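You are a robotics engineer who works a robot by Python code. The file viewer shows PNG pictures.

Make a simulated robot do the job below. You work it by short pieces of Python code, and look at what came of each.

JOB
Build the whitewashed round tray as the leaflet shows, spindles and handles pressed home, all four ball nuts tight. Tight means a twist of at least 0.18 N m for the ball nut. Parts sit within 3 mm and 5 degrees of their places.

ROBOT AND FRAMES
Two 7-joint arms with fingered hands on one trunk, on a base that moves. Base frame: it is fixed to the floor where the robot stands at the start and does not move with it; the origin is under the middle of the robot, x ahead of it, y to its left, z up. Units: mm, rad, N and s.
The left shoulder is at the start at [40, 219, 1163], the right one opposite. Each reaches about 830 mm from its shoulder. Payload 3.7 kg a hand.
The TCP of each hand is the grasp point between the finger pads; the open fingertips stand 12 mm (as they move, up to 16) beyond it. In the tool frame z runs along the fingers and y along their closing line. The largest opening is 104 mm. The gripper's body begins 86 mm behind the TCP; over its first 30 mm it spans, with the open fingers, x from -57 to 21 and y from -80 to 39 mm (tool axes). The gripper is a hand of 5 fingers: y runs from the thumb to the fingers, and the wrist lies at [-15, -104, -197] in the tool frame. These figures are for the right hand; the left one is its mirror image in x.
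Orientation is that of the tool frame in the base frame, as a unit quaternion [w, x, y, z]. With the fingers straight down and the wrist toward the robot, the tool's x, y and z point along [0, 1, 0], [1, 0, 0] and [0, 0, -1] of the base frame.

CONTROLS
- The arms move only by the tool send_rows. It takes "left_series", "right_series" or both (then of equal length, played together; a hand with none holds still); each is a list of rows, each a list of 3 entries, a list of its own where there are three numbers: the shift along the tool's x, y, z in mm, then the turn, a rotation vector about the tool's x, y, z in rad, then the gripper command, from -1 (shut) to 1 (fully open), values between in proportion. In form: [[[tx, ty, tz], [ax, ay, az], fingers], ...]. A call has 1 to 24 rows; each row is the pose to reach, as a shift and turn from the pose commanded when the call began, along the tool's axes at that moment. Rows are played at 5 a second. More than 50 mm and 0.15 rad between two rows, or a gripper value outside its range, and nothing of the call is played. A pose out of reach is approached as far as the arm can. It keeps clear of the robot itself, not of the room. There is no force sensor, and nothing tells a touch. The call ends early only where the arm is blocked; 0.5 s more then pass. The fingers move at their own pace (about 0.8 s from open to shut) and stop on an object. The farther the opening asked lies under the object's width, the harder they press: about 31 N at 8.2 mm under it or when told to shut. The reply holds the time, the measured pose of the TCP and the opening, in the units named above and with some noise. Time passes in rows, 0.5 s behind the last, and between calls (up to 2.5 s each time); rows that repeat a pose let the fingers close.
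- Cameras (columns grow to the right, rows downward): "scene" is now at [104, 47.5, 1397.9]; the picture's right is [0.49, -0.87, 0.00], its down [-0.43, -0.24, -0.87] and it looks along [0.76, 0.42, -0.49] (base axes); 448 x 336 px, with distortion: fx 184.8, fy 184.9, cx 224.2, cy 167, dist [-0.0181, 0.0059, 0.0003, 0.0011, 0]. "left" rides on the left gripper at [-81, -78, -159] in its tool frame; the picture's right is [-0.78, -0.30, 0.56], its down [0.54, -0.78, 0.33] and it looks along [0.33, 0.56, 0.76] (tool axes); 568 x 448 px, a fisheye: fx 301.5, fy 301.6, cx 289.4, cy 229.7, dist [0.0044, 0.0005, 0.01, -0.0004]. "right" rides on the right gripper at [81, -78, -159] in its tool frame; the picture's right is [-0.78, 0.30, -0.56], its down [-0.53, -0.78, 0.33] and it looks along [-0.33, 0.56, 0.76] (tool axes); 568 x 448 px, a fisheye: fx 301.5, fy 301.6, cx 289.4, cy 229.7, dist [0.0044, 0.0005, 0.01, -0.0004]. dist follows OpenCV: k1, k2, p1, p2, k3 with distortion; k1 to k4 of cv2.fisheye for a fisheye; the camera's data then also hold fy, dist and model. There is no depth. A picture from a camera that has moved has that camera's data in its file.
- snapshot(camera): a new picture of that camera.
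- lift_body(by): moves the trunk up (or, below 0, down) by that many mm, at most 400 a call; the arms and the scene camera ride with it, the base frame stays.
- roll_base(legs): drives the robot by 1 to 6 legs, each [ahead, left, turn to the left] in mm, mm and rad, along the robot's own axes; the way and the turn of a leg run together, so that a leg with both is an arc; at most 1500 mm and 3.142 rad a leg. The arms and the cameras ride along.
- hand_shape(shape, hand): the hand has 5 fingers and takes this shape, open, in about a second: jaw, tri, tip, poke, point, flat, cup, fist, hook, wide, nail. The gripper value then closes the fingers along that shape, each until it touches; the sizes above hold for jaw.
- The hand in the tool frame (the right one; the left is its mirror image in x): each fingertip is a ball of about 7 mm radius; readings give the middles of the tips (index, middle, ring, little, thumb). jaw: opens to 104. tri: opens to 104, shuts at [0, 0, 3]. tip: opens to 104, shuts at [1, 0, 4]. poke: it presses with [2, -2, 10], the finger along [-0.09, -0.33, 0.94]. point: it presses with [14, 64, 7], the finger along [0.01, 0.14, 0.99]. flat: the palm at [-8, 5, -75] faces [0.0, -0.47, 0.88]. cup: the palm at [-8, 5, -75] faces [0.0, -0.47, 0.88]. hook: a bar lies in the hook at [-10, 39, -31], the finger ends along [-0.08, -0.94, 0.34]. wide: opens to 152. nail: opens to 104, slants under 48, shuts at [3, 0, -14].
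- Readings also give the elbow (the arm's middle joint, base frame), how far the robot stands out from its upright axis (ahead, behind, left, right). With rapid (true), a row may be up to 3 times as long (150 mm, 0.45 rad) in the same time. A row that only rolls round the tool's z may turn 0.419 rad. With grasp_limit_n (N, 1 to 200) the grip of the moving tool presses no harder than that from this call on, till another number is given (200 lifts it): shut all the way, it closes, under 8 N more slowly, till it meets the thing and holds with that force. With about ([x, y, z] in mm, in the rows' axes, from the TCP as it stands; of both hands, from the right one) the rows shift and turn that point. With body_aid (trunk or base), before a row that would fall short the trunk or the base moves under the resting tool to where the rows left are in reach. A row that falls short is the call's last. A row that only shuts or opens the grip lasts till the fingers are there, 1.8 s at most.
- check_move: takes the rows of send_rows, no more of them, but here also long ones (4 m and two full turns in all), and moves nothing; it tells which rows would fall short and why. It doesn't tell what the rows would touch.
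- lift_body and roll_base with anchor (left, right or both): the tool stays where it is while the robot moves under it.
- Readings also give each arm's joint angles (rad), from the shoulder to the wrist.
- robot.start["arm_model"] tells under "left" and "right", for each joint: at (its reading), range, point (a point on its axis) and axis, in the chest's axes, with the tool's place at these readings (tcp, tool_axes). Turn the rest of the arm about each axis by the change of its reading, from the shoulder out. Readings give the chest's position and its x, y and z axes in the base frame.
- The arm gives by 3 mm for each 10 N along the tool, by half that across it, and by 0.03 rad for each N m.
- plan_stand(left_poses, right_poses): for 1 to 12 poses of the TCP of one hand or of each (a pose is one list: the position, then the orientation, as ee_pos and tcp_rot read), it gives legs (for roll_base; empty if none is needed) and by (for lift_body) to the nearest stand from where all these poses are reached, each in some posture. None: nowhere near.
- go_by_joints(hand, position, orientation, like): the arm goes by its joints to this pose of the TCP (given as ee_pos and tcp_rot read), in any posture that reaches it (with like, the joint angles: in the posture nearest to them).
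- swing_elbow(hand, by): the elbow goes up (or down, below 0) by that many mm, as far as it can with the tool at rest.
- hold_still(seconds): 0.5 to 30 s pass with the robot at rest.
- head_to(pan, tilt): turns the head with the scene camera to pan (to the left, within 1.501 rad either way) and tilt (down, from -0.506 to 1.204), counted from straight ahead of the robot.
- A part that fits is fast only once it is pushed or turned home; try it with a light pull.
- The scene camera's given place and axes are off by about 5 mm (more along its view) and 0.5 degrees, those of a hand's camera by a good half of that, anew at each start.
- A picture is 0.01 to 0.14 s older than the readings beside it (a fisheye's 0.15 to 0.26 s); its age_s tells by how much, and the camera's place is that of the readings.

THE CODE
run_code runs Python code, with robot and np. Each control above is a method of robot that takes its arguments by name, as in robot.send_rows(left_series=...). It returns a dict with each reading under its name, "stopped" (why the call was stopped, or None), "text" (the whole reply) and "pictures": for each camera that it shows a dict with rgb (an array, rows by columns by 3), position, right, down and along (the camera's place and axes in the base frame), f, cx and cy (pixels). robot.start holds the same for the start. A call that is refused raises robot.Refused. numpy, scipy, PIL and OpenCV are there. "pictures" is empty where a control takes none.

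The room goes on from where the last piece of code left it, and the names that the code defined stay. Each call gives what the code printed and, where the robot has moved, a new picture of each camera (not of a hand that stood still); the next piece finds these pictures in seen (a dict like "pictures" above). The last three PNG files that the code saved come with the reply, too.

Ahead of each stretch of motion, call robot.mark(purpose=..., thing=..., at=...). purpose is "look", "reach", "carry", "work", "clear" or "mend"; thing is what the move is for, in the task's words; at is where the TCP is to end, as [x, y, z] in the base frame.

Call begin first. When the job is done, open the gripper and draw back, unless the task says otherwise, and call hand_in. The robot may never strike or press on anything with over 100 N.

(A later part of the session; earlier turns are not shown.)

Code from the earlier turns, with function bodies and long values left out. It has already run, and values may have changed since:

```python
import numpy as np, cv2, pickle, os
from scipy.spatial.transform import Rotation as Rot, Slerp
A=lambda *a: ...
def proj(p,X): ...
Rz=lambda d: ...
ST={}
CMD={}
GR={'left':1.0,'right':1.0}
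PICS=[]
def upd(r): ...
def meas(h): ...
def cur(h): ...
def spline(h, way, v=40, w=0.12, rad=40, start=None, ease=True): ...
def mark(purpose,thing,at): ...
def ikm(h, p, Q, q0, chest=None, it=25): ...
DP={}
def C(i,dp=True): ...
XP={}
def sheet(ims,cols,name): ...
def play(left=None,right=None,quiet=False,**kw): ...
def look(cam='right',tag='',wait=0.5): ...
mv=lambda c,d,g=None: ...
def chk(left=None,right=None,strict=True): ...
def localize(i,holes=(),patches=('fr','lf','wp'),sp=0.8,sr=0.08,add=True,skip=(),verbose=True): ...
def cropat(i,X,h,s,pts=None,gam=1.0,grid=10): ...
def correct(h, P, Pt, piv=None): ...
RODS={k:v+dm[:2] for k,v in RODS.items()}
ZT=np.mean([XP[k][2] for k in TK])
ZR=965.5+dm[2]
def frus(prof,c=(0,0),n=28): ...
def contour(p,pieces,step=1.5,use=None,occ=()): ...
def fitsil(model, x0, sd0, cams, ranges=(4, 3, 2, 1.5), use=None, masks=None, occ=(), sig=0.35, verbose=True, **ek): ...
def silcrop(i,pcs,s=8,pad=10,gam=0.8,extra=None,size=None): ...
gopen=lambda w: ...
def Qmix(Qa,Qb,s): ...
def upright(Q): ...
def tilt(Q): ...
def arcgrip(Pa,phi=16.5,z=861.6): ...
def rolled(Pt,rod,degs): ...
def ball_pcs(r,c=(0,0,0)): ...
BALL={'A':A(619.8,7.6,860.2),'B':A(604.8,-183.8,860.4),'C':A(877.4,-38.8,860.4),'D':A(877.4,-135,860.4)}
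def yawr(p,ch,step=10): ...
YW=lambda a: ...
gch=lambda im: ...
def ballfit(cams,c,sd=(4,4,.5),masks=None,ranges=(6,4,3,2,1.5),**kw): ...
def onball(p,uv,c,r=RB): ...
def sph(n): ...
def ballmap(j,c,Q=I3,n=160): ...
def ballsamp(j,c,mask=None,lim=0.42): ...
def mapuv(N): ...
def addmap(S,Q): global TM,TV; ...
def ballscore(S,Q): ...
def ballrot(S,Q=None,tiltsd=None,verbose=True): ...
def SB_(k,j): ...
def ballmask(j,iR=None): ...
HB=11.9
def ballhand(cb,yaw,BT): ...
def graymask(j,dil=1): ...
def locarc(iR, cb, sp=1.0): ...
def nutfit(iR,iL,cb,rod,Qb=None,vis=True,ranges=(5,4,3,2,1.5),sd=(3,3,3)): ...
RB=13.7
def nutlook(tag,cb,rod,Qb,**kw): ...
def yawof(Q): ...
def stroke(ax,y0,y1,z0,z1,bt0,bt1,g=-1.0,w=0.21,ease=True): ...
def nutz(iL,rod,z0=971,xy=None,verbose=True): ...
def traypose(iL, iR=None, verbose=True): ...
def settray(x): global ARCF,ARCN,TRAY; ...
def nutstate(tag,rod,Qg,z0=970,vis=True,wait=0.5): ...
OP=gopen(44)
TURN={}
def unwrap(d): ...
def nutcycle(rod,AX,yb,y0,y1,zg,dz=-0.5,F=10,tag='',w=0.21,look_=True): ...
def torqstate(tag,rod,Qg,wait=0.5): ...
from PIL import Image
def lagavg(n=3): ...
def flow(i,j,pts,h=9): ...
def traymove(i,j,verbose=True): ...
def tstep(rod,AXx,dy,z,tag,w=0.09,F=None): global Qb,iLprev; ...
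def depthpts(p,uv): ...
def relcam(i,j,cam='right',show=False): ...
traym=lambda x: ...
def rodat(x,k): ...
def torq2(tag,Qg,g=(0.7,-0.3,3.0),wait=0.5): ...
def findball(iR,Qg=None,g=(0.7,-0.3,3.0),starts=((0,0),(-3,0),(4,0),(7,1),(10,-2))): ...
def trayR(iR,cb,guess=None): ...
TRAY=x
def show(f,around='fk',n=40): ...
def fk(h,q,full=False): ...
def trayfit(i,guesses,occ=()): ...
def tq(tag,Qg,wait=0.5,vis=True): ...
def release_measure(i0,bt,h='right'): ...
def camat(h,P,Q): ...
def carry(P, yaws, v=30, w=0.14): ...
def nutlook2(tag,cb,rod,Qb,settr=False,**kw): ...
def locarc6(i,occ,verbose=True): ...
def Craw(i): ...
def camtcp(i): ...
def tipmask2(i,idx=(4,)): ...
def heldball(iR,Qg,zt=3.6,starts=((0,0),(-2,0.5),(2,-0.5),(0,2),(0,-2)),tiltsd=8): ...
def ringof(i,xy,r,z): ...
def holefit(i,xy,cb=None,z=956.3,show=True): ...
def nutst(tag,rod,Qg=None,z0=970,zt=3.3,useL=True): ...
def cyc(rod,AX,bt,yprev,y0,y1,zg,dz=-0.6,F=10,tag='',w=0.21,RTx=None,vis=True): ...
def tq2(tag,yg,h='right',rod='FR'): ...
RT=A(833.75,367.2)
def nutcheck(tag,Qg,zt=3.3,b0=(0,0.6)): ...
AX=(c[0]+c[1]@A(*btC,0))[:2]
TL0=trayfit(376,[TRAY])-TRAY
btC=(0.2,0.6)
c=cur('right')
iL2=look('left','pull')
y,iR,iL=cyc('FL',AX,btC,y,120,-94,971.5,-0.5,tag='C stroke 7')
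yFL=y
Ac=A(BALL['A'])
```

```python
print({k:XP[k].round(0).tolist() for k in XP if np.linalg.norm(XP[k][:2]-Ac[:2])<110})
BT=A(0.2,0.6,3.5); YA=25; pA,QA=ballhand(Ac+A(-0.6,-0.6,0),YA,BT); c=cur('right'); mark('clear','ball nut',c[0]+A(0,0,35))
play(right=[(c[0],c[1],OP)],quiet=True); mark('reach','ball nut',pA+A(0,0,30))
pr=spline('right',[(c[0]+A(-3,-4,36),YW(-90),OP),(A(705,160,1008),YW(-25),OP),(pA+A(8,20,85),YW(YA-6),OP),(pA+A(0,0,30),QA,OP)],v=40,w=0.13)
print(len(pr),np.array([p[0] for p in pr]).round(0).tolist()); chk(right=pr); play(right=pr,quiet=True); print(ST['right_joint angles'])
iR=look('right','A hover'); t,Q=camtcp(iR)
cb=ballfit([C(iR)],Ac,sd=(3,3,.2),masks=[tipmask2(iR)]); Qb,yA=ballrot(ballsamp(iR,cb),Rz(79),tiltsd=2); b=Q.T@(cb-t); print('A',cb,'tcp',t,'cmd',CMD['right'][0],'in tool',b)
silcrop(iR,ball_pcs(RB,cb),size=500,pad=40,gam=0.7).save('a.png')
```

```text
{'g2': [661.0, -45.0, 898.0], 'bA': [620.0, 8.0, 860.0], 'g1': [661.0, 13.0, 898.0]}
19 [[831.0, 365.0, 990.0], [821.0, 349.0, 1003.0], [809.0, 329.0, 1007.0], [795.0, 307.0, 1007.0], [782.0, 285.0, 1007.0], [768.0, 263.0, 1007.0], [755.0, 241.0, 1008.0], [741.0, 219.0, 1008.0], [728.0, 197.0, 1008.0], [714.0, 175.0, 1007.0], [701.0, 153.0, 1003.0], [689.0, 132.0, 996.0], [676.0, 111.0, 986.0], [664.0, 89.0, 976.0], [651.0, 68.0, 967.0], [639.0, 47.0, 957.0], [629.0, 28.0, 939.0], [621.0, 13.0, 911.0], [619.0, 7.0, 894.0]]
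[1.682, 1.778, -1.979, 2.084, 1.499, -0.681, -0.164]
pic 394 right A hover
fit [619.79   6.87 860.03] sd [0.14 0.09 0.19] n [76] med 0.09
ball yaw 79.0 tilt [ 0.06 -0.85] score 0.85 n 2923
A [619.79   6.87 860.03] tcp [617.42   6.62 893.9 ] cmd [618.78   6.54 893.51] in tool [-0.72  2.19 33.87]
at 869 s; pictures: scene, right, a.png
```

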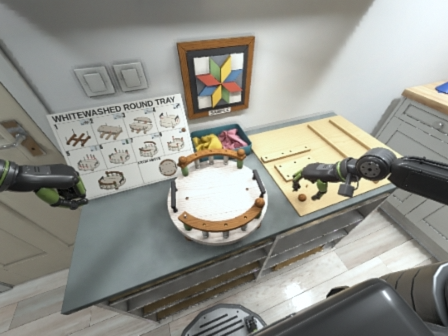

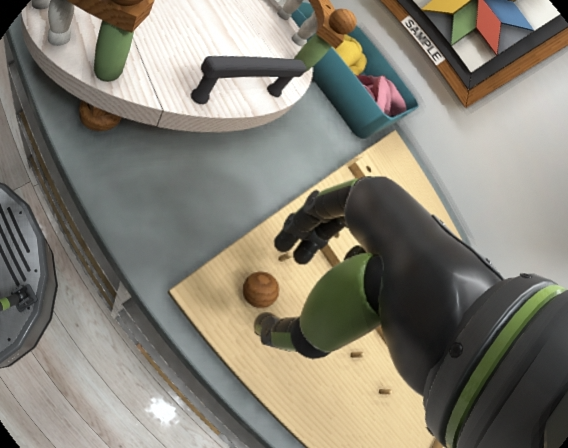

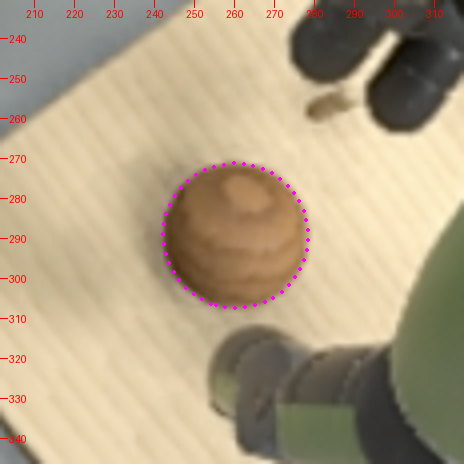

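```python
c=cur('right'); ball_cmd=c[0]+QA@A(0.8*(b[0]-0.2)+0.2,0.8*(b[1]-0.6)+0.6,33.6); g40=gopen(40); p,Q45=ballhand(ball_cmd,45,BT); mark('reach','ball nut',p)
play(right=[(p+A(0,0,23),YW(32),g40),(p+A(0,0,15),YW(39),g40),(p+A(0,0,6),Q45,g40),(p,Q45,g40)],quiet=True)
iR=look('right','A down'); t,Q=camtcp(iR); cb=ballfit([C(iR)],Ac,sd=(3,3,.2),masks=[tipmask2(iR)]); b=Q.T@(cb-t); print('in tool',b,ST['right_opening'])
assert abs(b[0])<2.2 and abs(b[1]-0.5)<2.5
ROD='NL'; play(right=[(p,Q45,-1.0)],grasp_limit_n=10,quiet=True); print(ST['right_opening'],np.array(ST['right_fingertips'])[[0,1,4]].tolist())
settray(A(-4.7,22.7,-9.05)); pN,QN=ballhand(A(*RODS['NL'],ZR+HB+7),148,BT); mark('carry','ball nut',pN)
p0=p+A(0,0,18); pr=[(p+A(0,0,7),Q45,-1.0),(p0,Q45,-1.0)]+carry([p0,p0+A(4,12,60),A(645,110,1003),A(655,200,1014),A(645,330,1008),pN+A(1,-5,8),pN],(45,148),v=36)
print(len(pr),np.array([q[0] for q in pr])[::2].round(0).tolist()); chk(right=pr); play(right=pr,quiet=True); print(ST['right_joint angles'],ST['right_opening'])
iR=look('right','A above NL'); iL=look('left','',0)
```

```text
pic 395 right A down
fit [620.2    7.09 860.1 ] sd [0.15 0.07 0.19] n [87] med 0.15
in tool [ 1.57 -0.19  3.15] 39.5
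20.4 [[8.5, 19.4, 4.0], [-9.1, 15.7, 4.2], [0.9, -18.6, 2.1]]
17 [[620.0, 6.0, 870.0], [621.0, 8.0, 900.0], [628.0, 29.0, 958.0], [641.0, 90.0, 997.0], [652.0, 155.0, 1011.0], [655.0, 223.0, 1014.0], [650.0, 290.0, 1011.0], [639.0, 359.0, 1005.0], [627.0, 401.0, 989.0]]
[1.735, 0.377, -1.765, 1.614, 2.37, -1.337, -1.497] 17.9
pic 396 right A above NL
pic 397 left
at 877 s; pictures: scene, right
```

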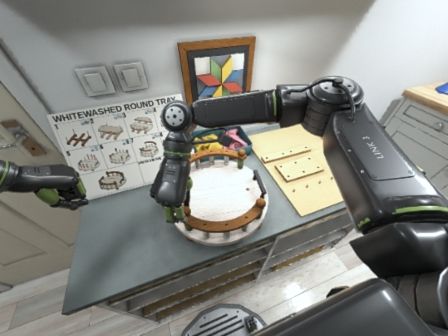

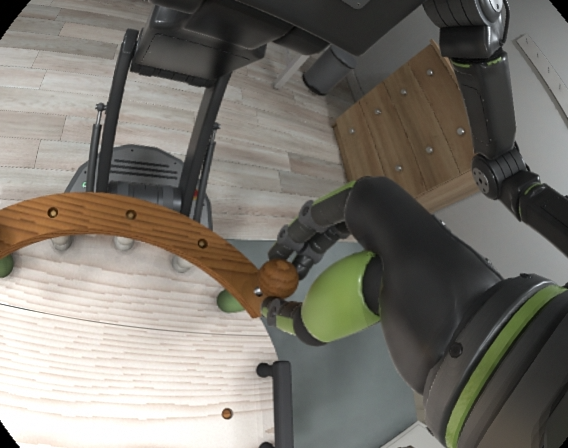

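```python
localize(iL,[],patches=('lf','wp'),add=False,verbose=False); i_ref=iR; DP[iR]=np.zeros(6); RT=RODS['NL'].copy()
occ=ball_pcs(RB+1,A(*RT,985))
for k in range(2): locarc6(iR,occ); locarc6(iL,occ)
cb,Qb,yA,bt=heldball(iR,Rz(79+103),3.2); rr,im=holefit(iR,RT,cb); print('err',cb-A(*RT,ZR+HB),RT)
cs=ballfit([C(iR),C(iL)],cb,sd=(2,2,2),masks=[tipmask2(iR),graymask(iL,1)],ranges=(3,2,1.5)); t,Q=camtcp(iR); print('stereo',cs,Q.T@(cs-t))
r1=fitsil(lambda x:[frus([(3,957.5),(3,ZR-1),(2,ZR)],x,n=14)],RT,[1.5,1.5],[C(iL)],ranges=(2,1.5,1.5),minG=4)
sheet([silcrop(iR,ball_pcs(RB,cb),size=560,pad=22,gam=0.7,extra=np.r_[ringof(iR,RT,3.8,956.3),contour(C(iR),traym(TRAY),step=4)[:,4:6]]),im,silcrop(iL,ball_pcs(RB,cs)+[frus([(3,956.3),(3,ZR-1),(2,ZR)],r1[0],n=14)],size=560,pad=12,gam=0.8,extra=contour(C(iL),traym(TRAY),step=3)[:,4:6])],3,'a.png')
```

```text
locarc6 396 [ 1.89  0.64 -0.58  0.02 -0.   -0.16] [0.23 0.22 0.37 0.11 0.12 0.09]
locarc6 397 [ 1.52 -0.84  0.07  0.05 -0.08 -0.21] [0.52 0.48 0.53 0.07 0.09 0.09]
locarc6 396 [ 0.06  0.1  -0.16  0.01  0.   -0.07] [0.23 0.22 0.36 0.11 0.12 0.09]
locarc6 397 [ 0.19 -0.32  0.12  0.05 -0.07 -0.04] [0.51 0.48 0.53 0.07 0.09 0.09]
ball [624.01 398.55 986.91] in tool [3.32 2.01 3.08] yaw -172.4 tilt [ 4.4  -2.55] score 0.67 of 5 tcp [627.46 400.28 989.99] cmd [627.3  400.72 988.61]
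hole [627.06 399.8 ] r 3.59 rod [627.17 399.82]
err [-2.68 -2.32  8.8 ] [626.69 400.86]
fit [624.17 398.07 987.53] sd [0.1  0.17 0.22] n [61, 24] med 0.17
stereo [624.17 398.07 987.53] [3.63 1.61 2.46]
fit [626.51 400.74] sd [0.29 0.58] n [16] med 0.32
at 877 s; pictures: a.png
```

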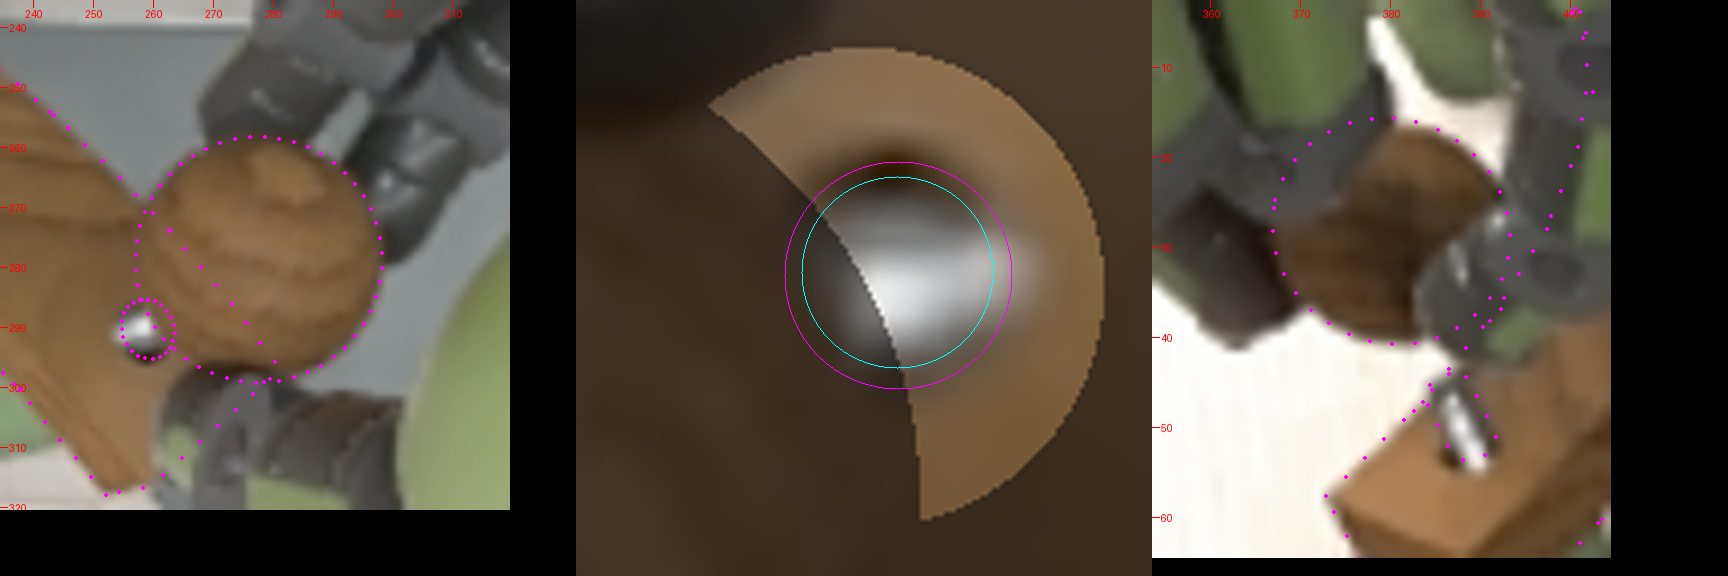

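```python
RT=A(626.75,400.25); cm=0.5*(cb+cs)
Qb2,_=ballrot(ballsamp(iR,cb),Qb,tiltsd=None); Qb3,_=ballrot(ballsamp(iR,cs),Qb,tiltsd=None)
Qm=Rot.from_matrix(np.array([Qb,Qb2,Qb3])).mean().as_matrix(); print(tilt(Qm))
t,Q=camtcp(iR); c=cur('right'); off=t-c[0]; print('offset',off)
tg=correct('right',(cm-off,Qm),(A(*RT,ZR+HB+2.5)-off,upright(Qm))); print(tg[0]-c[0],np.degrees(Rot.from_matrix(tg[1]@c[1].T).as_rotvec()))
mark('carry','ball nut',tg[0]); mid=(0.3*c[0]+0.7*tg[0]+A(0,0,1.5),Qmix(c[1],tg[1],0.7),-1.0); play(right=[mid,tg],quiet=True)
iR,cb,Qb,yA,bt=nutcheck('A at NL',upright(Qm),2.8,(3.4,1.8))
iL=look('left','',0); localize(iL,[],patches=('lf','wp'),add=False,verbose=False); locarc6(iL,ball_pcs(RB+1,cb),False); locarc6(iL,ball_pcs(RB+1,cb),False)
cs=ballfit([C(iR),C(iL)],cb,sd=(2,2,2),masks=[tipmask2(iR),graymask(iL,1)],ranges=(3,2,1.5)); print('stereo err',cs-A(*RT,ZR+HB))
sheet([Image.open('a.png'),silcrop(iL,ball_pcs(RB,cs)+[frus([(3,956.3),(3,ZR-1),(2,ZR)],RT,n=14)],size=660,pad=12,gam=0.8,extra=contour(C(iL),traym(TRAY),step=3)[:,4:6])],2,'a.png')
```

```text
ball yaw -172.5 tilt [ 4.43 -2.56] score 0.72 n 2940
ball yaw -172.6 tilt [ 4.14 -2.85] score 0.71 n 2940
[ 4.32 -2.66]
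offset [ 0.16 -0.43  1.38]
[ 2.78  2.14 -6.92] [-4.33  2.66  0.  ]
pic 398 right A at NL
ball [626.35 399.39 980.24] in tool [3.49 1.88 2.8 ] yaw -173.8 tilt [-0.99  0.59] score 0.67 of 5 tcp [629.92 401.56 982.71] cmd [630.08 402.86 981.68]
dp [-0.97 -0.67  1.08 -0.05  0.01  0.21] err [-0.4  -0.86  2.13] [[9.0, 19.0, 3.8], [-9.1, 15.7, 4.2], [1.2, -17.9, 3.9]]
pic 399 left 
fit [626.49 399.1  980.65] sd [0.13 0.21 0.28] n [54, 18] med 0.21
stereo err [-0.26 -1.15  2.54]
at 878 s; pictures: scene, right, a.png
```

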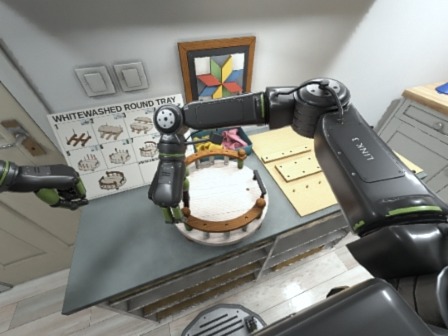

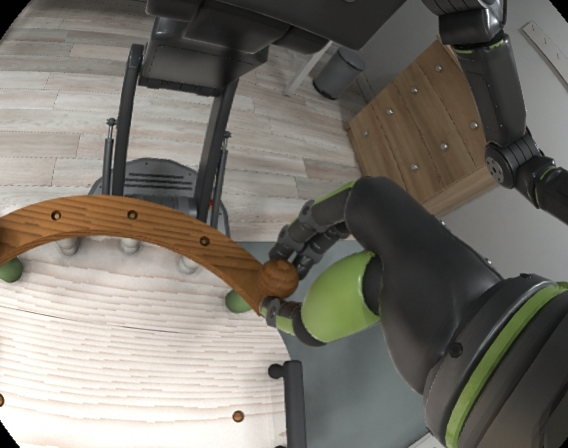

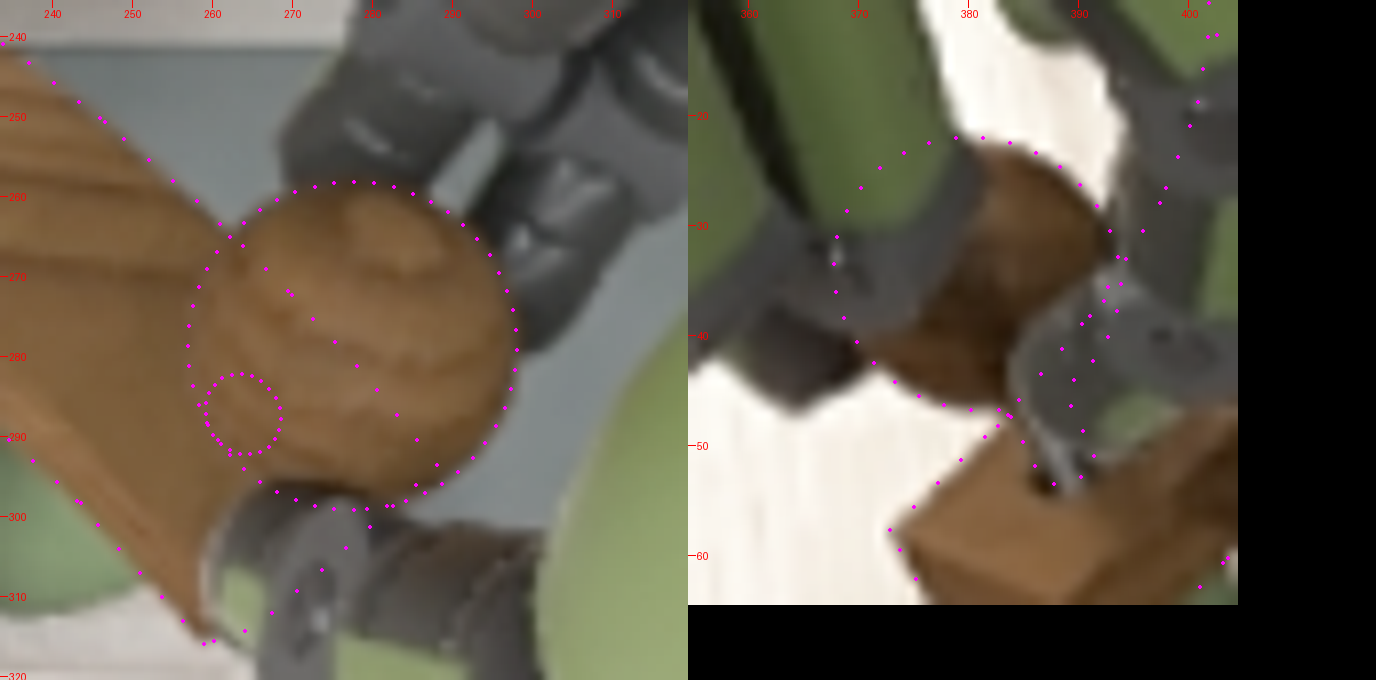

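```python
c=cur('right'); mark('carry','ball nut',c[0]+A(0.3,0.9,-8.4))
play(right=[mv(c,(0.3,0.9,z)) for z in (-0.8,-2.8,-4.8,-6.8,-8.4)],quiet=True); print(meas('right')[0]-CMD['right'][0])
iR,cb,Qb,yA,bt=nutcheck('A on NL',Qb,2.8,(3.4,1.8))
iL=look('left','',0); localize(iL,[],patches=('lf','wp'),add=False,verbose=False); locarc6(iL,ball_pcs(RB+1,cb),False); locarc6(iL,ball_pcs(RB+1,cb),False)
cs=ballfit([C(iR),C(iL)],cb,sd=(2,2,2),masks=[tipmask2(iR),graymask(iL,1)],ranges=(3,2,1.5)); print('stereo err',cs-A(*RT,ZR+HB))
sheet([Image.open('a.png'),silcrop(iL,ball_pcs(RB,cs),size=660,pad=12,gam=0.8,extra=contour(C(iL),traym(TRAY),step=3)[:,4:6])],2,'a.png')
```

```text
[-0.22  0.03 -0.08]
pic 400 right A on NL
ball [627.59 403.43 970.31] in tool [0.39 3.18 2.82] yaw -177.4 tilt [13.75 -5.08] score 0.52 of 4 tcp [630.64 402.29 973.07] cmd [630.38 403.76 973.28]
dp [-1.16 -2.07 -0.46  0.02 -0.03  0.17] err [ 0.84  3.18 -7.8 ] [[9.0, 19.0, 3.8], [-9.1, 15.7, 4.2], [-0.2, -17.4, 2.5]]
pic 401 left 
fit [628.39 401.62 973.29] sd [0.18 0.25 0.37] n [28, 18] med 0.42
stereo err [ 1.64  1.37 -4.82]
at 880 s; pictures: scene, right, a.png
```

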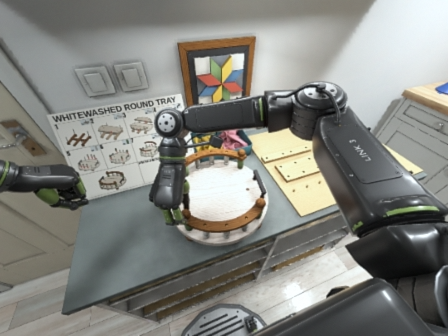

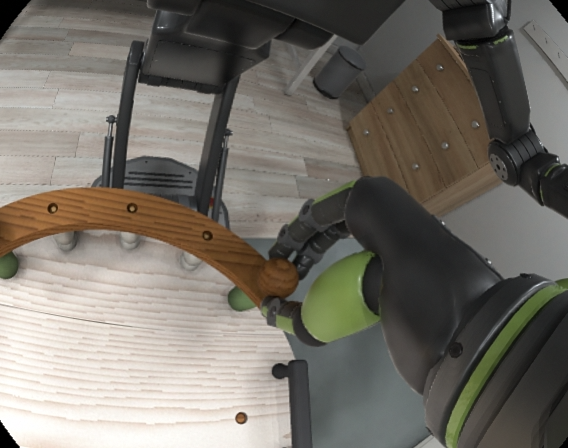

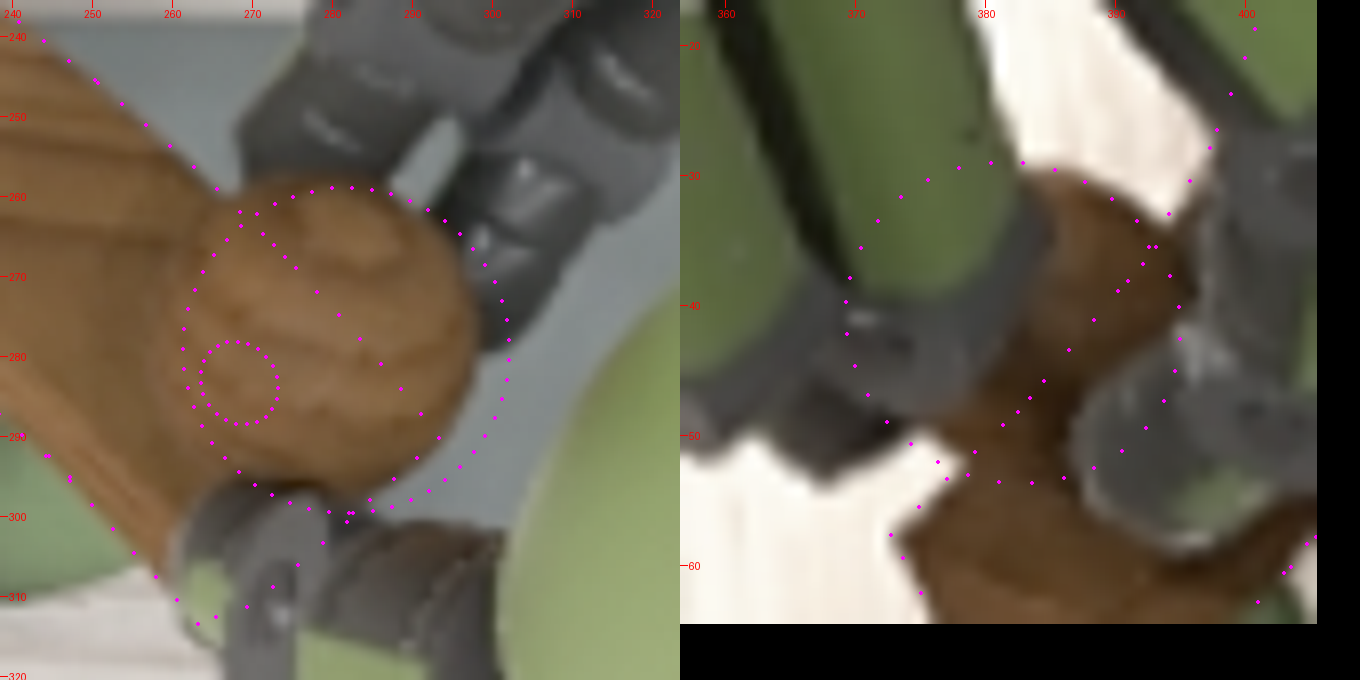

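```python
cb,Qb,yA,bt=heldball(iR,Rz(-174),2.8,starts=((3.5,1.9),(4,2.5))); print('err',cb-A(*RT,ZR+HB))
c=cur('right'); piv=c[0]+c[1]@bt; AX=piv[:2].copy(); print(AX,c[0])
c1=mv(c,(0,0,-1.6)); n=26; wt=np.ones(n); wt[[0,-1]]=.6; u=np.cumsum(wt)/wt.sum()
p2=[(piv+Rz(-208*s)@(c1[0]-piv)+A(0,0,-0.55*s),Rz(-208*s)@c[1],-1.0) for s in u]; mark('work','ball nut',p2[-1][0])
chk(right=p2); play(right=[c1]+p2); print(ST['right_joint angles'])
iR=look('right','A stroke 1'); iL=look('left','',0); cb,Qb,y,bt=heldball(iR,Rz(yA-205),2.8,starts=((3.5,1.9),(2,1),(5,2.5),(3,3.5)),tiltsd=3); TURN['NL']=-((yA-y)%360); print(TURN,PICS[iR]['tips'][[0,1,4]].tolist())
localize(iL,[],patches=('lf','wp'),add=False,verbose=False); print(trayfit(iL,[TRAY+TL0])-TL0); locarc6(iL,ball_pcs(RB+1,A(*RT,971)),False); z=nutz(iL,'NL',971.5,xy=RT)
sheet([cropat(iR,cb,(50,45),6,gam=0.7),silcrop(iL,ball_pcs(RB,A(*RT,z)),size=540,pad=14,gam=0.8)],2,'a.png')
```

```text
ball [626.57 400.13 970.8 ] in tool [3.76 2.3  2.62] yaw -172.6 tilt [0.68 0.69] score 0.72 of 1 tcp [630.64 402.29 973.07] cmd [630.38 403.76 973.28]
err [-0.18 -0.12 -7.31]
[626.33 401.6 ] [630.38 403.76 973.28]
[1.963, -0.026, -1.936, 1.979, 1.602, -1.712, 2.985]
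pic 402 right A stroke 1
pic 403 left 
ball [627.14 400.21 967.55] in tool [3.22 4.62 2.36] yaw -14.7 tilt [-1.25 -2.28] score 0.73 of 3 tcp [621.86 402.51 969.59] cmd [621.73 401.6  971.13]
{'NR': -1565, 'FR': np.float64(-1566.9334555729329), 'FL': np.float64(-1445.2035289283945), 'NL': np.float64(-202.06708447137157)} [[10.2, 18.7, 4.3], [-9.1, 15.7, 4.2], [0.7, -15.8, 2.3]]
403 [(0.087, [-4.4, 22.7, -9.5])]
[-4.64 23.91 -9.24]
pic 403 nut z 973.86 side 1.54 [1.62 0.89]
at 887 s; pictures: scene, right, a.png
```

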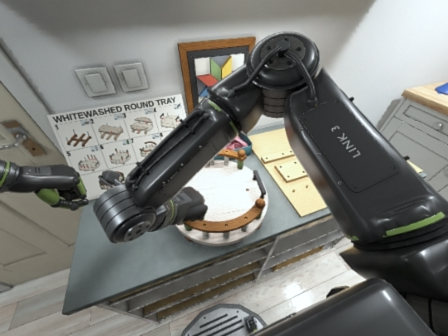

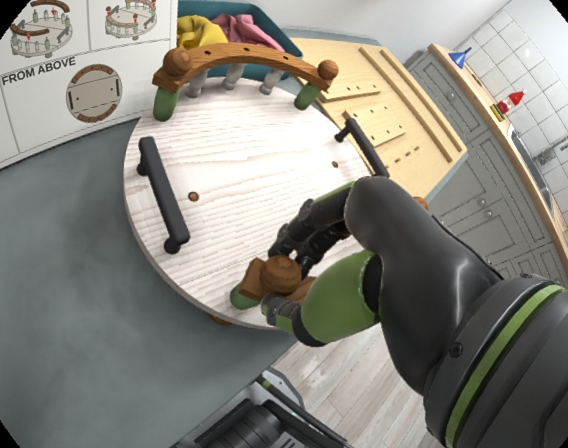

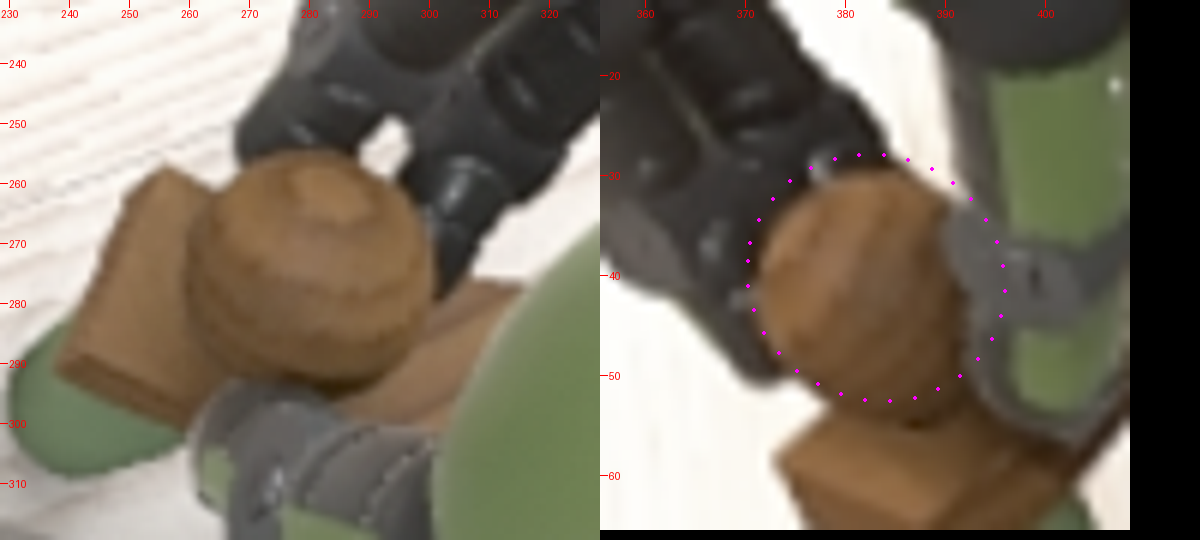

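```python
AX=A(626.8,401.3); btA=(0.2,0.6); c=cur('right'); zg=974.0; mark('work','ball nut',A(*AX,zg))
play(right=[(c[0],c[1],OP)],quiet=True)
q=[(A(*AX,zg)-YW(-56)@A(*btA,0),YW(-56),OP)]+stroke(AX,-56,148,zg,zg,btA,btA,g=OP,w=0.37); chk(right=q); play(right=q,quiet=True)
iR=look('right','A open'); iL=look('left','',0); DP[iR]=np.zeros(6); localize(iL,[],patches=('lf','wp'),add=False,verbose=False); settray(trayfit(iL,[TRAY+TL0])-TL0); RT=RODS['NL']+A(0.05,-0.6)
for k in range(2): locarc6(iR,ball_pcs(RB+1,A(*RT,971)),False); locarc6(iL,ball_pcs(RB+1,A(*RT,971)),False)
cb,Qb,y2,bt=heldball(iR,Rz(y),2.8,tiltsd=3); cs=ballfit([C(iR),C(iL)],cb,sd=(2,2,2),masks=[tipmask2(iR),graymask(iL,1)],ranges=(3,2,1.5)); t,Q=camtcp(iR); print('stereo',cs,Q.T@(cs-t),RT)
sheet([silcrop(iR,ball_pcs(RB,cs),size=560,pad=22,gam=0.7),silcrop(iL,ball_pcs(RB,cs),size=560,pad=12,gam=0.8)],2,'a.png')
```

```text
pic 404 right A open
pic 405 left 
405 [(0.087, [-4.5, 22.5, -9.6])]
ball [626.95 401.16 970.54] in tool [-0.46  0.33  2.49] yaw -15.4 tilt [-0.04  0.12] score 0.83 of 1 tcp [627.   400.59 973.03] cmd [627.41 401.15 974.  ]
fit [626.91 401.22 970.5 ] sd [0.07 0.14 0.17] n [80, 30] med 0.18
stereo [626.91 401.22 970.5 ] [-0.49  0.4   2.52] [627.17 401.68]
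at 893 s; pictures: scene, right, a.png
```

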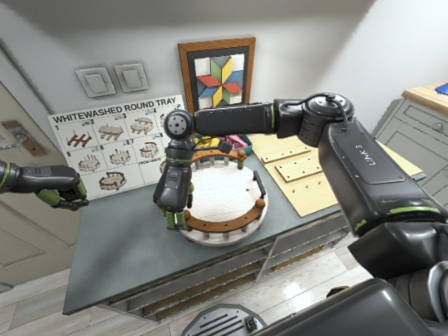

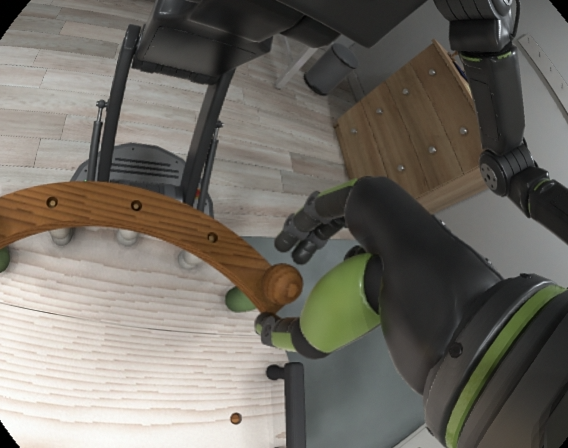

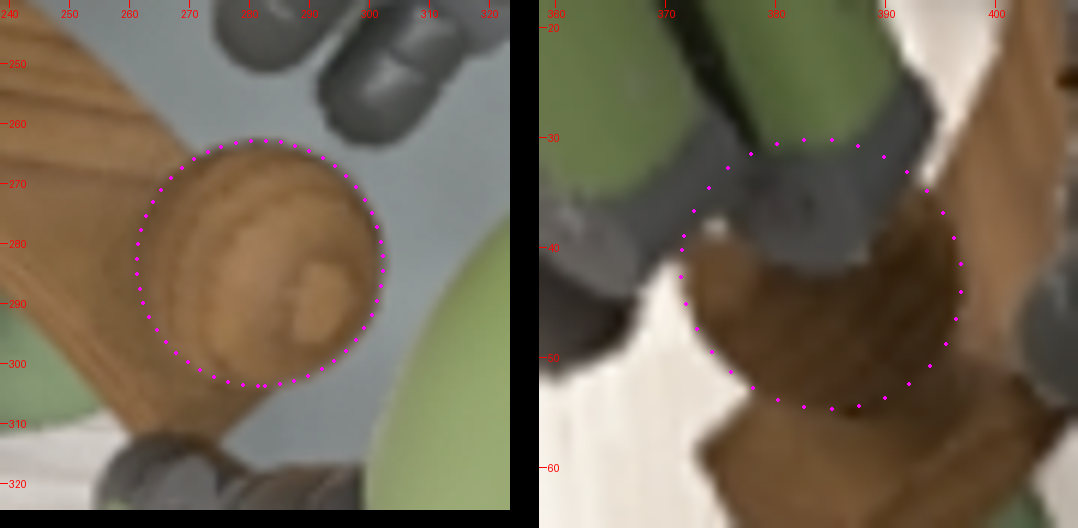

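```python
c=cur('right'); play(right=[(c[0],c[1],-1.0)],grasp_limit_n=10,quiet=True); p2=stroke(AX,148,-62,zg,zg-0.7,btA,btA,w=0.21); mark('work','ball nut',p2[-1][0]); chk(right=p2); play(right=p2,quiet=True)
iR,iL,xt,Qb,y,b=nutst('A stroke 2','NL',Rz(y2-206)); d=-((y2-y+20)%360-20); TURN['NL']+=d; print(d,TURN); RT=A(626.9,401.3)
locarc6(iL,ball_pcs(RB+1,A(*RT,971)),False); z=nutz(iL,'NL',970.5,xy=RT)
c=cur('right'); play(right=[mv(c,(0,0,1.5)),mv(c,(0,0,3))]); iL2=look('left','pull'); print('z err',meas('right')[0]-CMD['right'][0],'ball flow',flow(iL,iL2,[proj(C(iL),A(*RT,976))],5),'rail',flow(iL,iL2,[proj(C(iL),A(*RT,956)+A(10,12,0))],5))
sheet([cropat(iL,A(*RT,971),(30,30),9,gam=0.7),cropat(iL2,A(*RT,971),(30,30),9,gam=0.7)],2,'a.png')
```

```text
pic 406 right A stroke 2
pic 407 left 
407 [(0.085, [-4.9, 22.5, -9.3])]
ball [625.74 400.44 970.26] in tool [-1.12  1.6   3.09] yaw 139.5 tilt [-1.61 -0.1 ] score 0.68 of 2 tcp [625.98 402.4  973.34] cmd [626.34 401.74 973.3 ]
tray [-5.12 23.72 -9.04] tips [[9.0, 15.9, 4.8], [-7.8, 16.8, 4.4], [-0.7, -19.1, 2.7]] 18.6
-205.13265256152636 {'NR': -1565, 'FR': np.float64(-1566.9334555729329), 'FL': np.float64(-1445.2035289283945), 'NL': np.float64(-407.19973703289793)}
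pic 407 nut z 972.92 side 1.74 [0.58 0.75]
pic 408 left pull
z err [ 1.39 -0.65 -1.4 ] ball flow [[-0.27 -0.81]] rail [[-0.17 -0.14]]
at 901 s; pictures: scene, right, a.png
```

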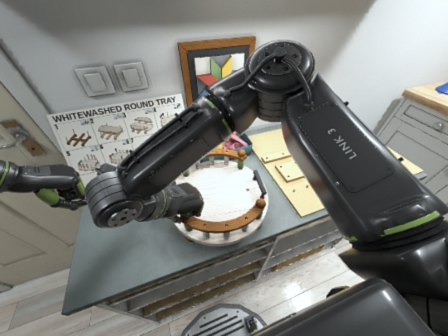

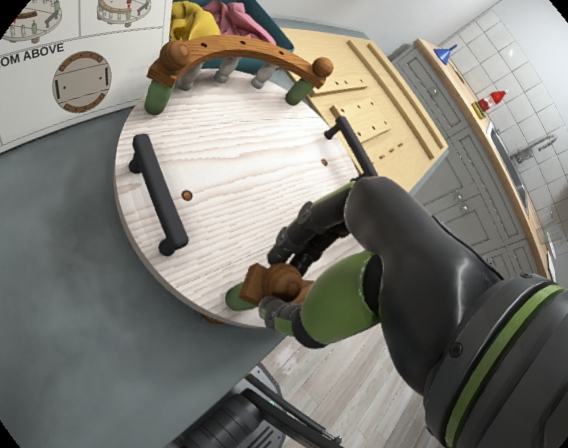

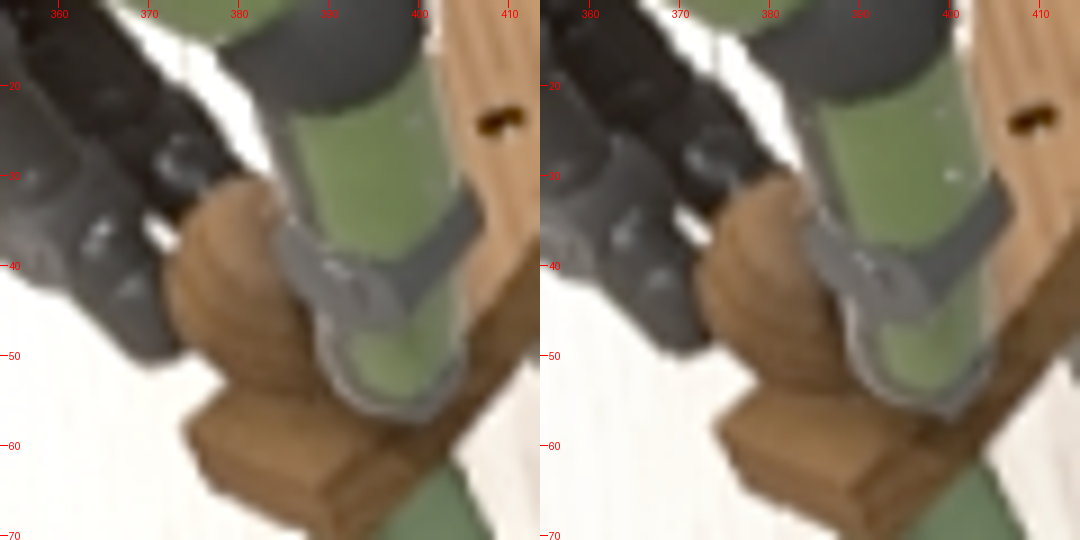

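```python
Ls=[407]
for k in range(4):
    yp=y; y,iR,iL=cyc('NL',AX,btA,y,148,-62,973.8-0.58*k,-0.55,tag='A stroke %d'%(k+3),vis=False); Ls.append(iL)
    if (yp-y)%360<190: print('slip'); break
sheet([cropat(j,A(*RT,968),(22,26),7,gam=0.7) for j in Ls],5,'a.png')
```

```text
closed 20.3 [[8.5, 16.8, 4.7], [-9.2, 17.2, 3.9], [-0.3, -18.1, 2.4]]
pic 409 right A stroke 3
pic 410 left 
410 [(0.088, [-4.4, 23.0, -9.9])]
ball [627.97 403.1  969.31] in tool [0.69 1.44 3.04] yaw -72.0 tilt [-1.34  0.17] score 0.56 of 3 tcp [626.67 404.06 972.34] cmd [626.34 401.74 973.25]
tray [-4.64 24.21 -9.56] tips [[8.5, 16.8, 4.7], [-8.9, 15.9, 4.6], [1.4, -19.4, 2.5]] 19.3
nut turned -211 of -210, total -619
pic 410 nut z 972.77 side -0.27 [1.01 1.47]
closed 19.5 [[9.6, 16.4, 3.7], [-7.8, 17.1, 4.0], [0.1, -19.0, 3.1]]
pic 411 right A stroke 4
pic 412 left 
412 [(0.088, [-5.0, 22.9, -9.6])]
ball [628.11 402.9  969.5 ] in tool [-0.47  1.14  3.07] yaw 82.7 tilt [-0.66 -0.91] score 0.58 of 2 tcp [627.99 404.14 972.57] cmd [626.34 401.74 972.67]
tray [-5.2  24.13 -9.29] tips [[9.6, 16.4, 3.7], [-8.5, 18.0, 5.0], [0.1, -19.0, 3.1]] 17.4
nut turned -205 of -210, total -824
pic 412 nut z 971.20 side 1.66 [0.82 0.76]
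closed 19.4 [[9.2, 17.1, 5.2], [-9.4, 17.5, 3.5], [0.2, -18.7, 2.7]]
pic 413 right A stroke 5
pic 414 left 
414 [(0.087, [-4.9, 23.0, -9.6])]
ball [626.76 401.02 970.05] in tool [-0.29  1.55  3.16] yaw -124.3 tilt [-2.29  0.08] score 0.63 of 1 tcp [626.3  402.53 973.21] cmd [626.34 401.74 972.09]
tray [-5.15 24.24 -9.27] tips [[9.0, 16.0, 3.8], [-8.1, 16.8, 3.5], [0.2, -18.7, 2.7]] 18.4
nut turned -207 of -210, total -1031
pic 414 nut z 971.47 side 0.89 [0.53 0.8 ]
closed 22.2 [[8.6, 17.9, 4.5], [-9.8, 17.0, 2.9], [0.4, -19.3, 3.0]]
pic 415 right A stroke 6
pic 416 left 
416 [(0.089, [-4.8, 22.8, -9.6])]
ball [626.97 401.78 970.18] in tool [0.32 0.95 3.07] yaw 32.3 tilt [-1.52 -1.28] score 0.73 of 1 tcp [626.25 402.48 973.25] cmd [626.34 401.74 971.51]
tray [-5.04 24.04 -9.28] tips [[8.3, 17.2, 4.1], [-8.7, 16.6, 4.4], [0.4, -19.3, 3.0]] 20.7
nut turned -203 of -210, total -1234
pic 416 nut z 970.85 side -2.17 [0.61 0.32]
at 950 s; pictures: scene, a.png
```

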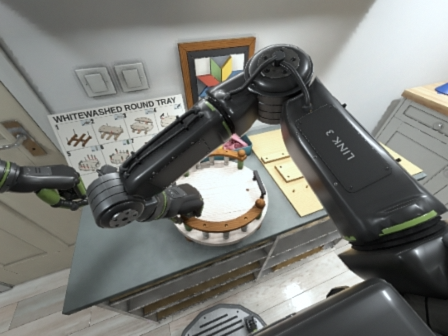

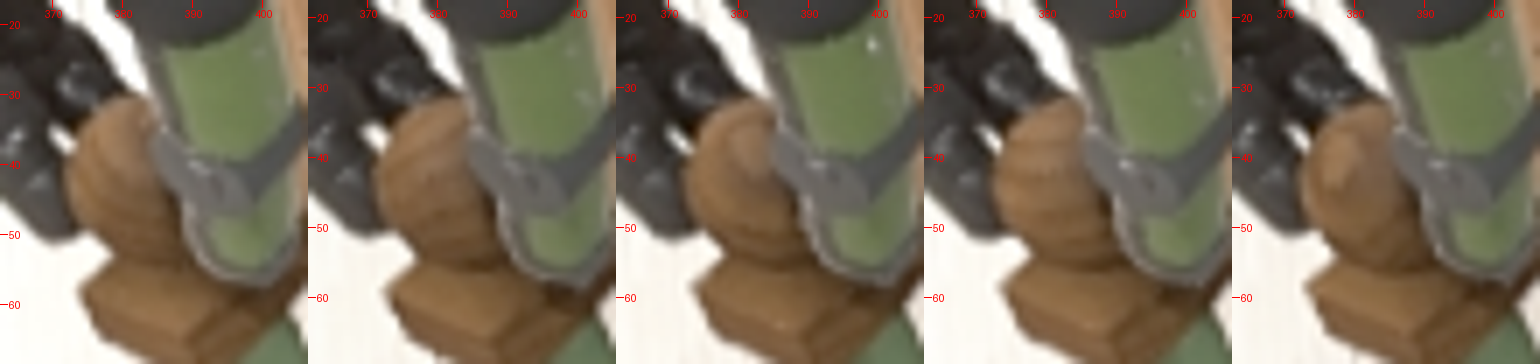

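```python
yp=y; y,iR,iL=cyc('NL',AX,btA,y,150,-62,971.5,-0.5,tag='A stroke 7',vis=False); yNL=y
DP.pop(iL,None); localize(iL,[],patches=('lf','wp'),add=False,verbose=False); settray(trayfit(iL,[TRAY+TL0])-TL0); print(RODS)
TC=A(718.6+TRAY[0],262+TRAY[1]); PR=A(TC[0]-2,TC[1]-28,ZT-12); Qr=YW(85)
cl=cur('left'); FLp=A(833.6,368,970)
for y0 in (45,30):
    pl=spline('left',[(A(800,420,1012),YW(y0-25),OP),(FLp+A(0,2,22),YW(y0),OP),(FLp,YW(y0),OP)],v=38,w=0.13)
    q=stroke(FLp[:2],y0,-110,970,970,(0,0),(0,0),w=0.4,ease=False)
    r=chk(left=pl+q,strict=False); print(y0,len(pl),r)
```

```text
closed 22.2 [[8.4, 15.8, 4.6], [-8.7, 14.7, 4.0], [0.0, -18.9, 1.4]]
pic 417 right A stroke 7
pic 418 left 
418 [(0.087, [-4.9, 22.6, -9.6])]
ball [626.76 401.96 968.31] in tool [-0.43  1.56  3.02] yaw -174.5 tilt [-2.43 -0.17] score 0.66 of 1 tcp [626.43 403.54 971.33] cmd [626.34 401.74 971.  ]
tray [-5.09 23.88 -9.31] tips [[8.9, 16.4, 4.4], [-9.3, 16.7, 3.8], [0.7, -19.0, 2.6]] 21.2
nut turned -207 of -212, total -1441
pic 418 nut z 969.93 side -0.21 [1.   1.47]
418 [(0.087, [-4.9, 22.6, -9.6])]
{'FL': array([833.1 , 368.17]), 'FR': array([800.55, 169.57]), 'NL': array([626.82, 402.43]), 'NR': array([594.17, 204.11])}
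check: every row is in reach
45 18 True
check: every row is in reach
30 16 True
at 962 s; pictures: scene
```

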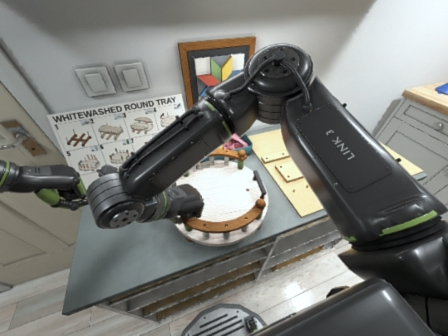

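```python
c=cur('right'); mark('clear','ball nut',A(650,365,1015))
play(right=[(c[0],c[1],OP)],quiet=True)
pr=spline('right',[(c[0]+A(2,-3,30),YW(-52),0.3),(A(652,362,1016),YW(-10),1.0)],v=25,w=0.135); chk(right=pr); play(right=pr,quiet=True)
mark('reach','round tray',PR)
r=robot.hand_shape(shape='fist',hand='right'); upd(r); GR['right']=1.0
r=robot.hand_shape(shape='tip',hand='left'); upd(r); GR['left']=1.0
pr=spline('right',[(A(PR[0]-8,PR[1]+14,1000),YW(66),1.0),(PR+A(0,0,12),Qr,1.0)],v=28,w=0.135)+[(PR+A(0,0,z),Qr,1.0) for z in (3,-4,-9,-12)]
BL=(-0.3,1.0); Y0=35; FLc=A(833.4,368.2); pLh=A(*FLc,992)-YW(Y0)@A(*BL,0)
pl=spline('left',[(A(805,430,1016),YW(Y0-25),OP),(pLh,YW(Y0),OP)],v=30,w=0.13)
pl=[cur('left')]*5+pl; n=max(len(pl),len(pr)); pl+=[pl[-1]]*(n-len(pl)); pr+=[pr[-1]]*(n-len(pr))
for a_,b_ in list(zip(pl,pr))[::2]: print(a_[0].round(0),round(yawof(a_[1])),b_[0].round(0),round(yawof(b_[1])))
chk(left=pl,right=pr); play(left=pl,right=pr); print('right err',meas('right')[0]-CMD['right'][0],ST['left_joint angles'],ST['left_fingertips'])
iL=look('left','FL hover')
```

```text
[ 724.  644. 1004.] -70 [ 655.  358. 1015.] -6
[ 724.  644. 1004.] -70 [ 665.  340. 1012.] 9
[ 724.  644. 1004.] -70 [ 675.  322. 1009.] 24
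[ 735.  616. 1006.] -60 [ 685.  304. 1006.] 39
[ 749.  579. 1008.] -46 [ 695.  286. 1003.] 54
[ 763.  541. 1010.] -32 [704. 272. 983.] 67
[ 777.  504. 1012.] -18 [708. 263. 935.] 78
[ 791.  466. 1014.] -4 [712. 258. 894.] 85
[ 806.  429. 1013.] 10 [712. 258. 878.] 85
[ 821.  394. 1002.] 24 [712. 258. 870.] 85
[832. 368. 992.] 35 [712. 258. 870.] 85
right err [-0.44 -1.58 10.72] [1.37, -0.099, -1.22, 1.154, 0.559, -1.897, 1.587] [[0.5, 29.0, 3.8], [8.7, -4.3, -47.0], [24.9, -7.2, -54.7], [36.4, -8.5, -61.7], [0.7, -29.1, 2.7]]
pic 419 left FL hover
at 975 s; pictures: scene, right, left
```

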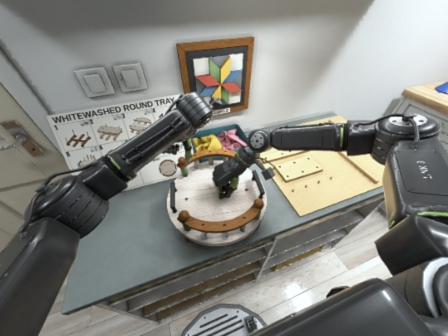

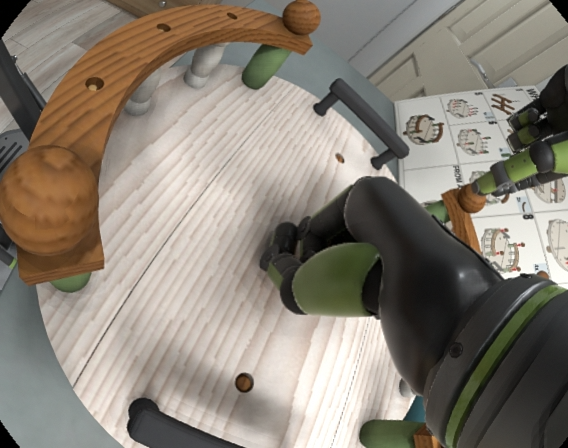

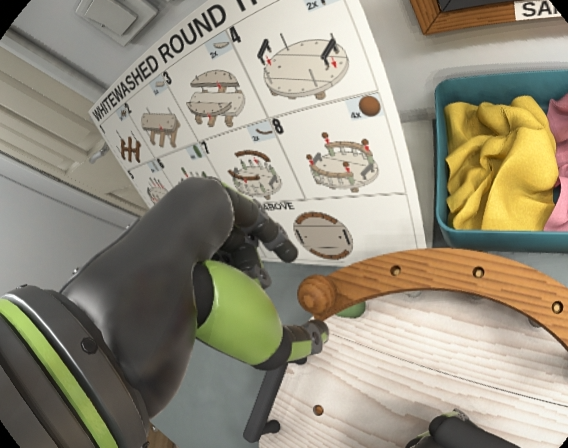

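```python
localize(iL,[],patches=('lf','wp'),add=False); t,Q=camtcp(iL)
cb=ballfit([C(iL)],A(*FLc,968.1),sd=(3,3,.2),masks=[tipmask2(iL)]); Qb,y=ballrot(ballsamp(iL,cb),Rz(yFL),tiltsd=2); b=Q.T@(cb-t); print(cb,'tool',b,'tcp',t,'cmd',CMD['left'][0])
def tipov(i,tips):
    t,Q=camtcp(i); tp=[ball_pcs(7,t+Q@A(v))[0] for v in tips]; ex=np.concatenate([contour(C(i),[v],step=2)[:,4:6] for v in tp])
    return silcrop(i,ball_pcs(RB,t+Q@A(0,1.5,2)),size=620,pad=36,gam=0.6,extra=ex)
from PIL import ImageOps
sheet([tipov(368,[(0.2,29.3,3.7),(0.2,-30,3)]),ImageOps.mirror(tipov(iL,[(-0.2,29.3,3.7),(-0.2,-30,3)]))],2,'a.png'); print(PICS[368]['tips'][[0,4]].tolist())
```

```text
loc 419 21 med 0.05 max 0.16 [-0.26  0.75  0.18  0.02  0.03 -0.01] []
fit [833.34 367.67 968.07] sd [0.09 0.16 0.2 ] n [73] med 0.22
ball yaw -174.2 tilt [ 1.94 -0.32] score 0.85 n 2937
[833.34 367.67 968.07] tool [-0.25  1.23 24.29] tcp [832.21 367.05 992.36] cmd [832.41 367.87 992.  ]
[[0.2, 29.4, 3.9], [-0.4, -30.0, 3.0]]
at 975 s; pictures: a.png
```

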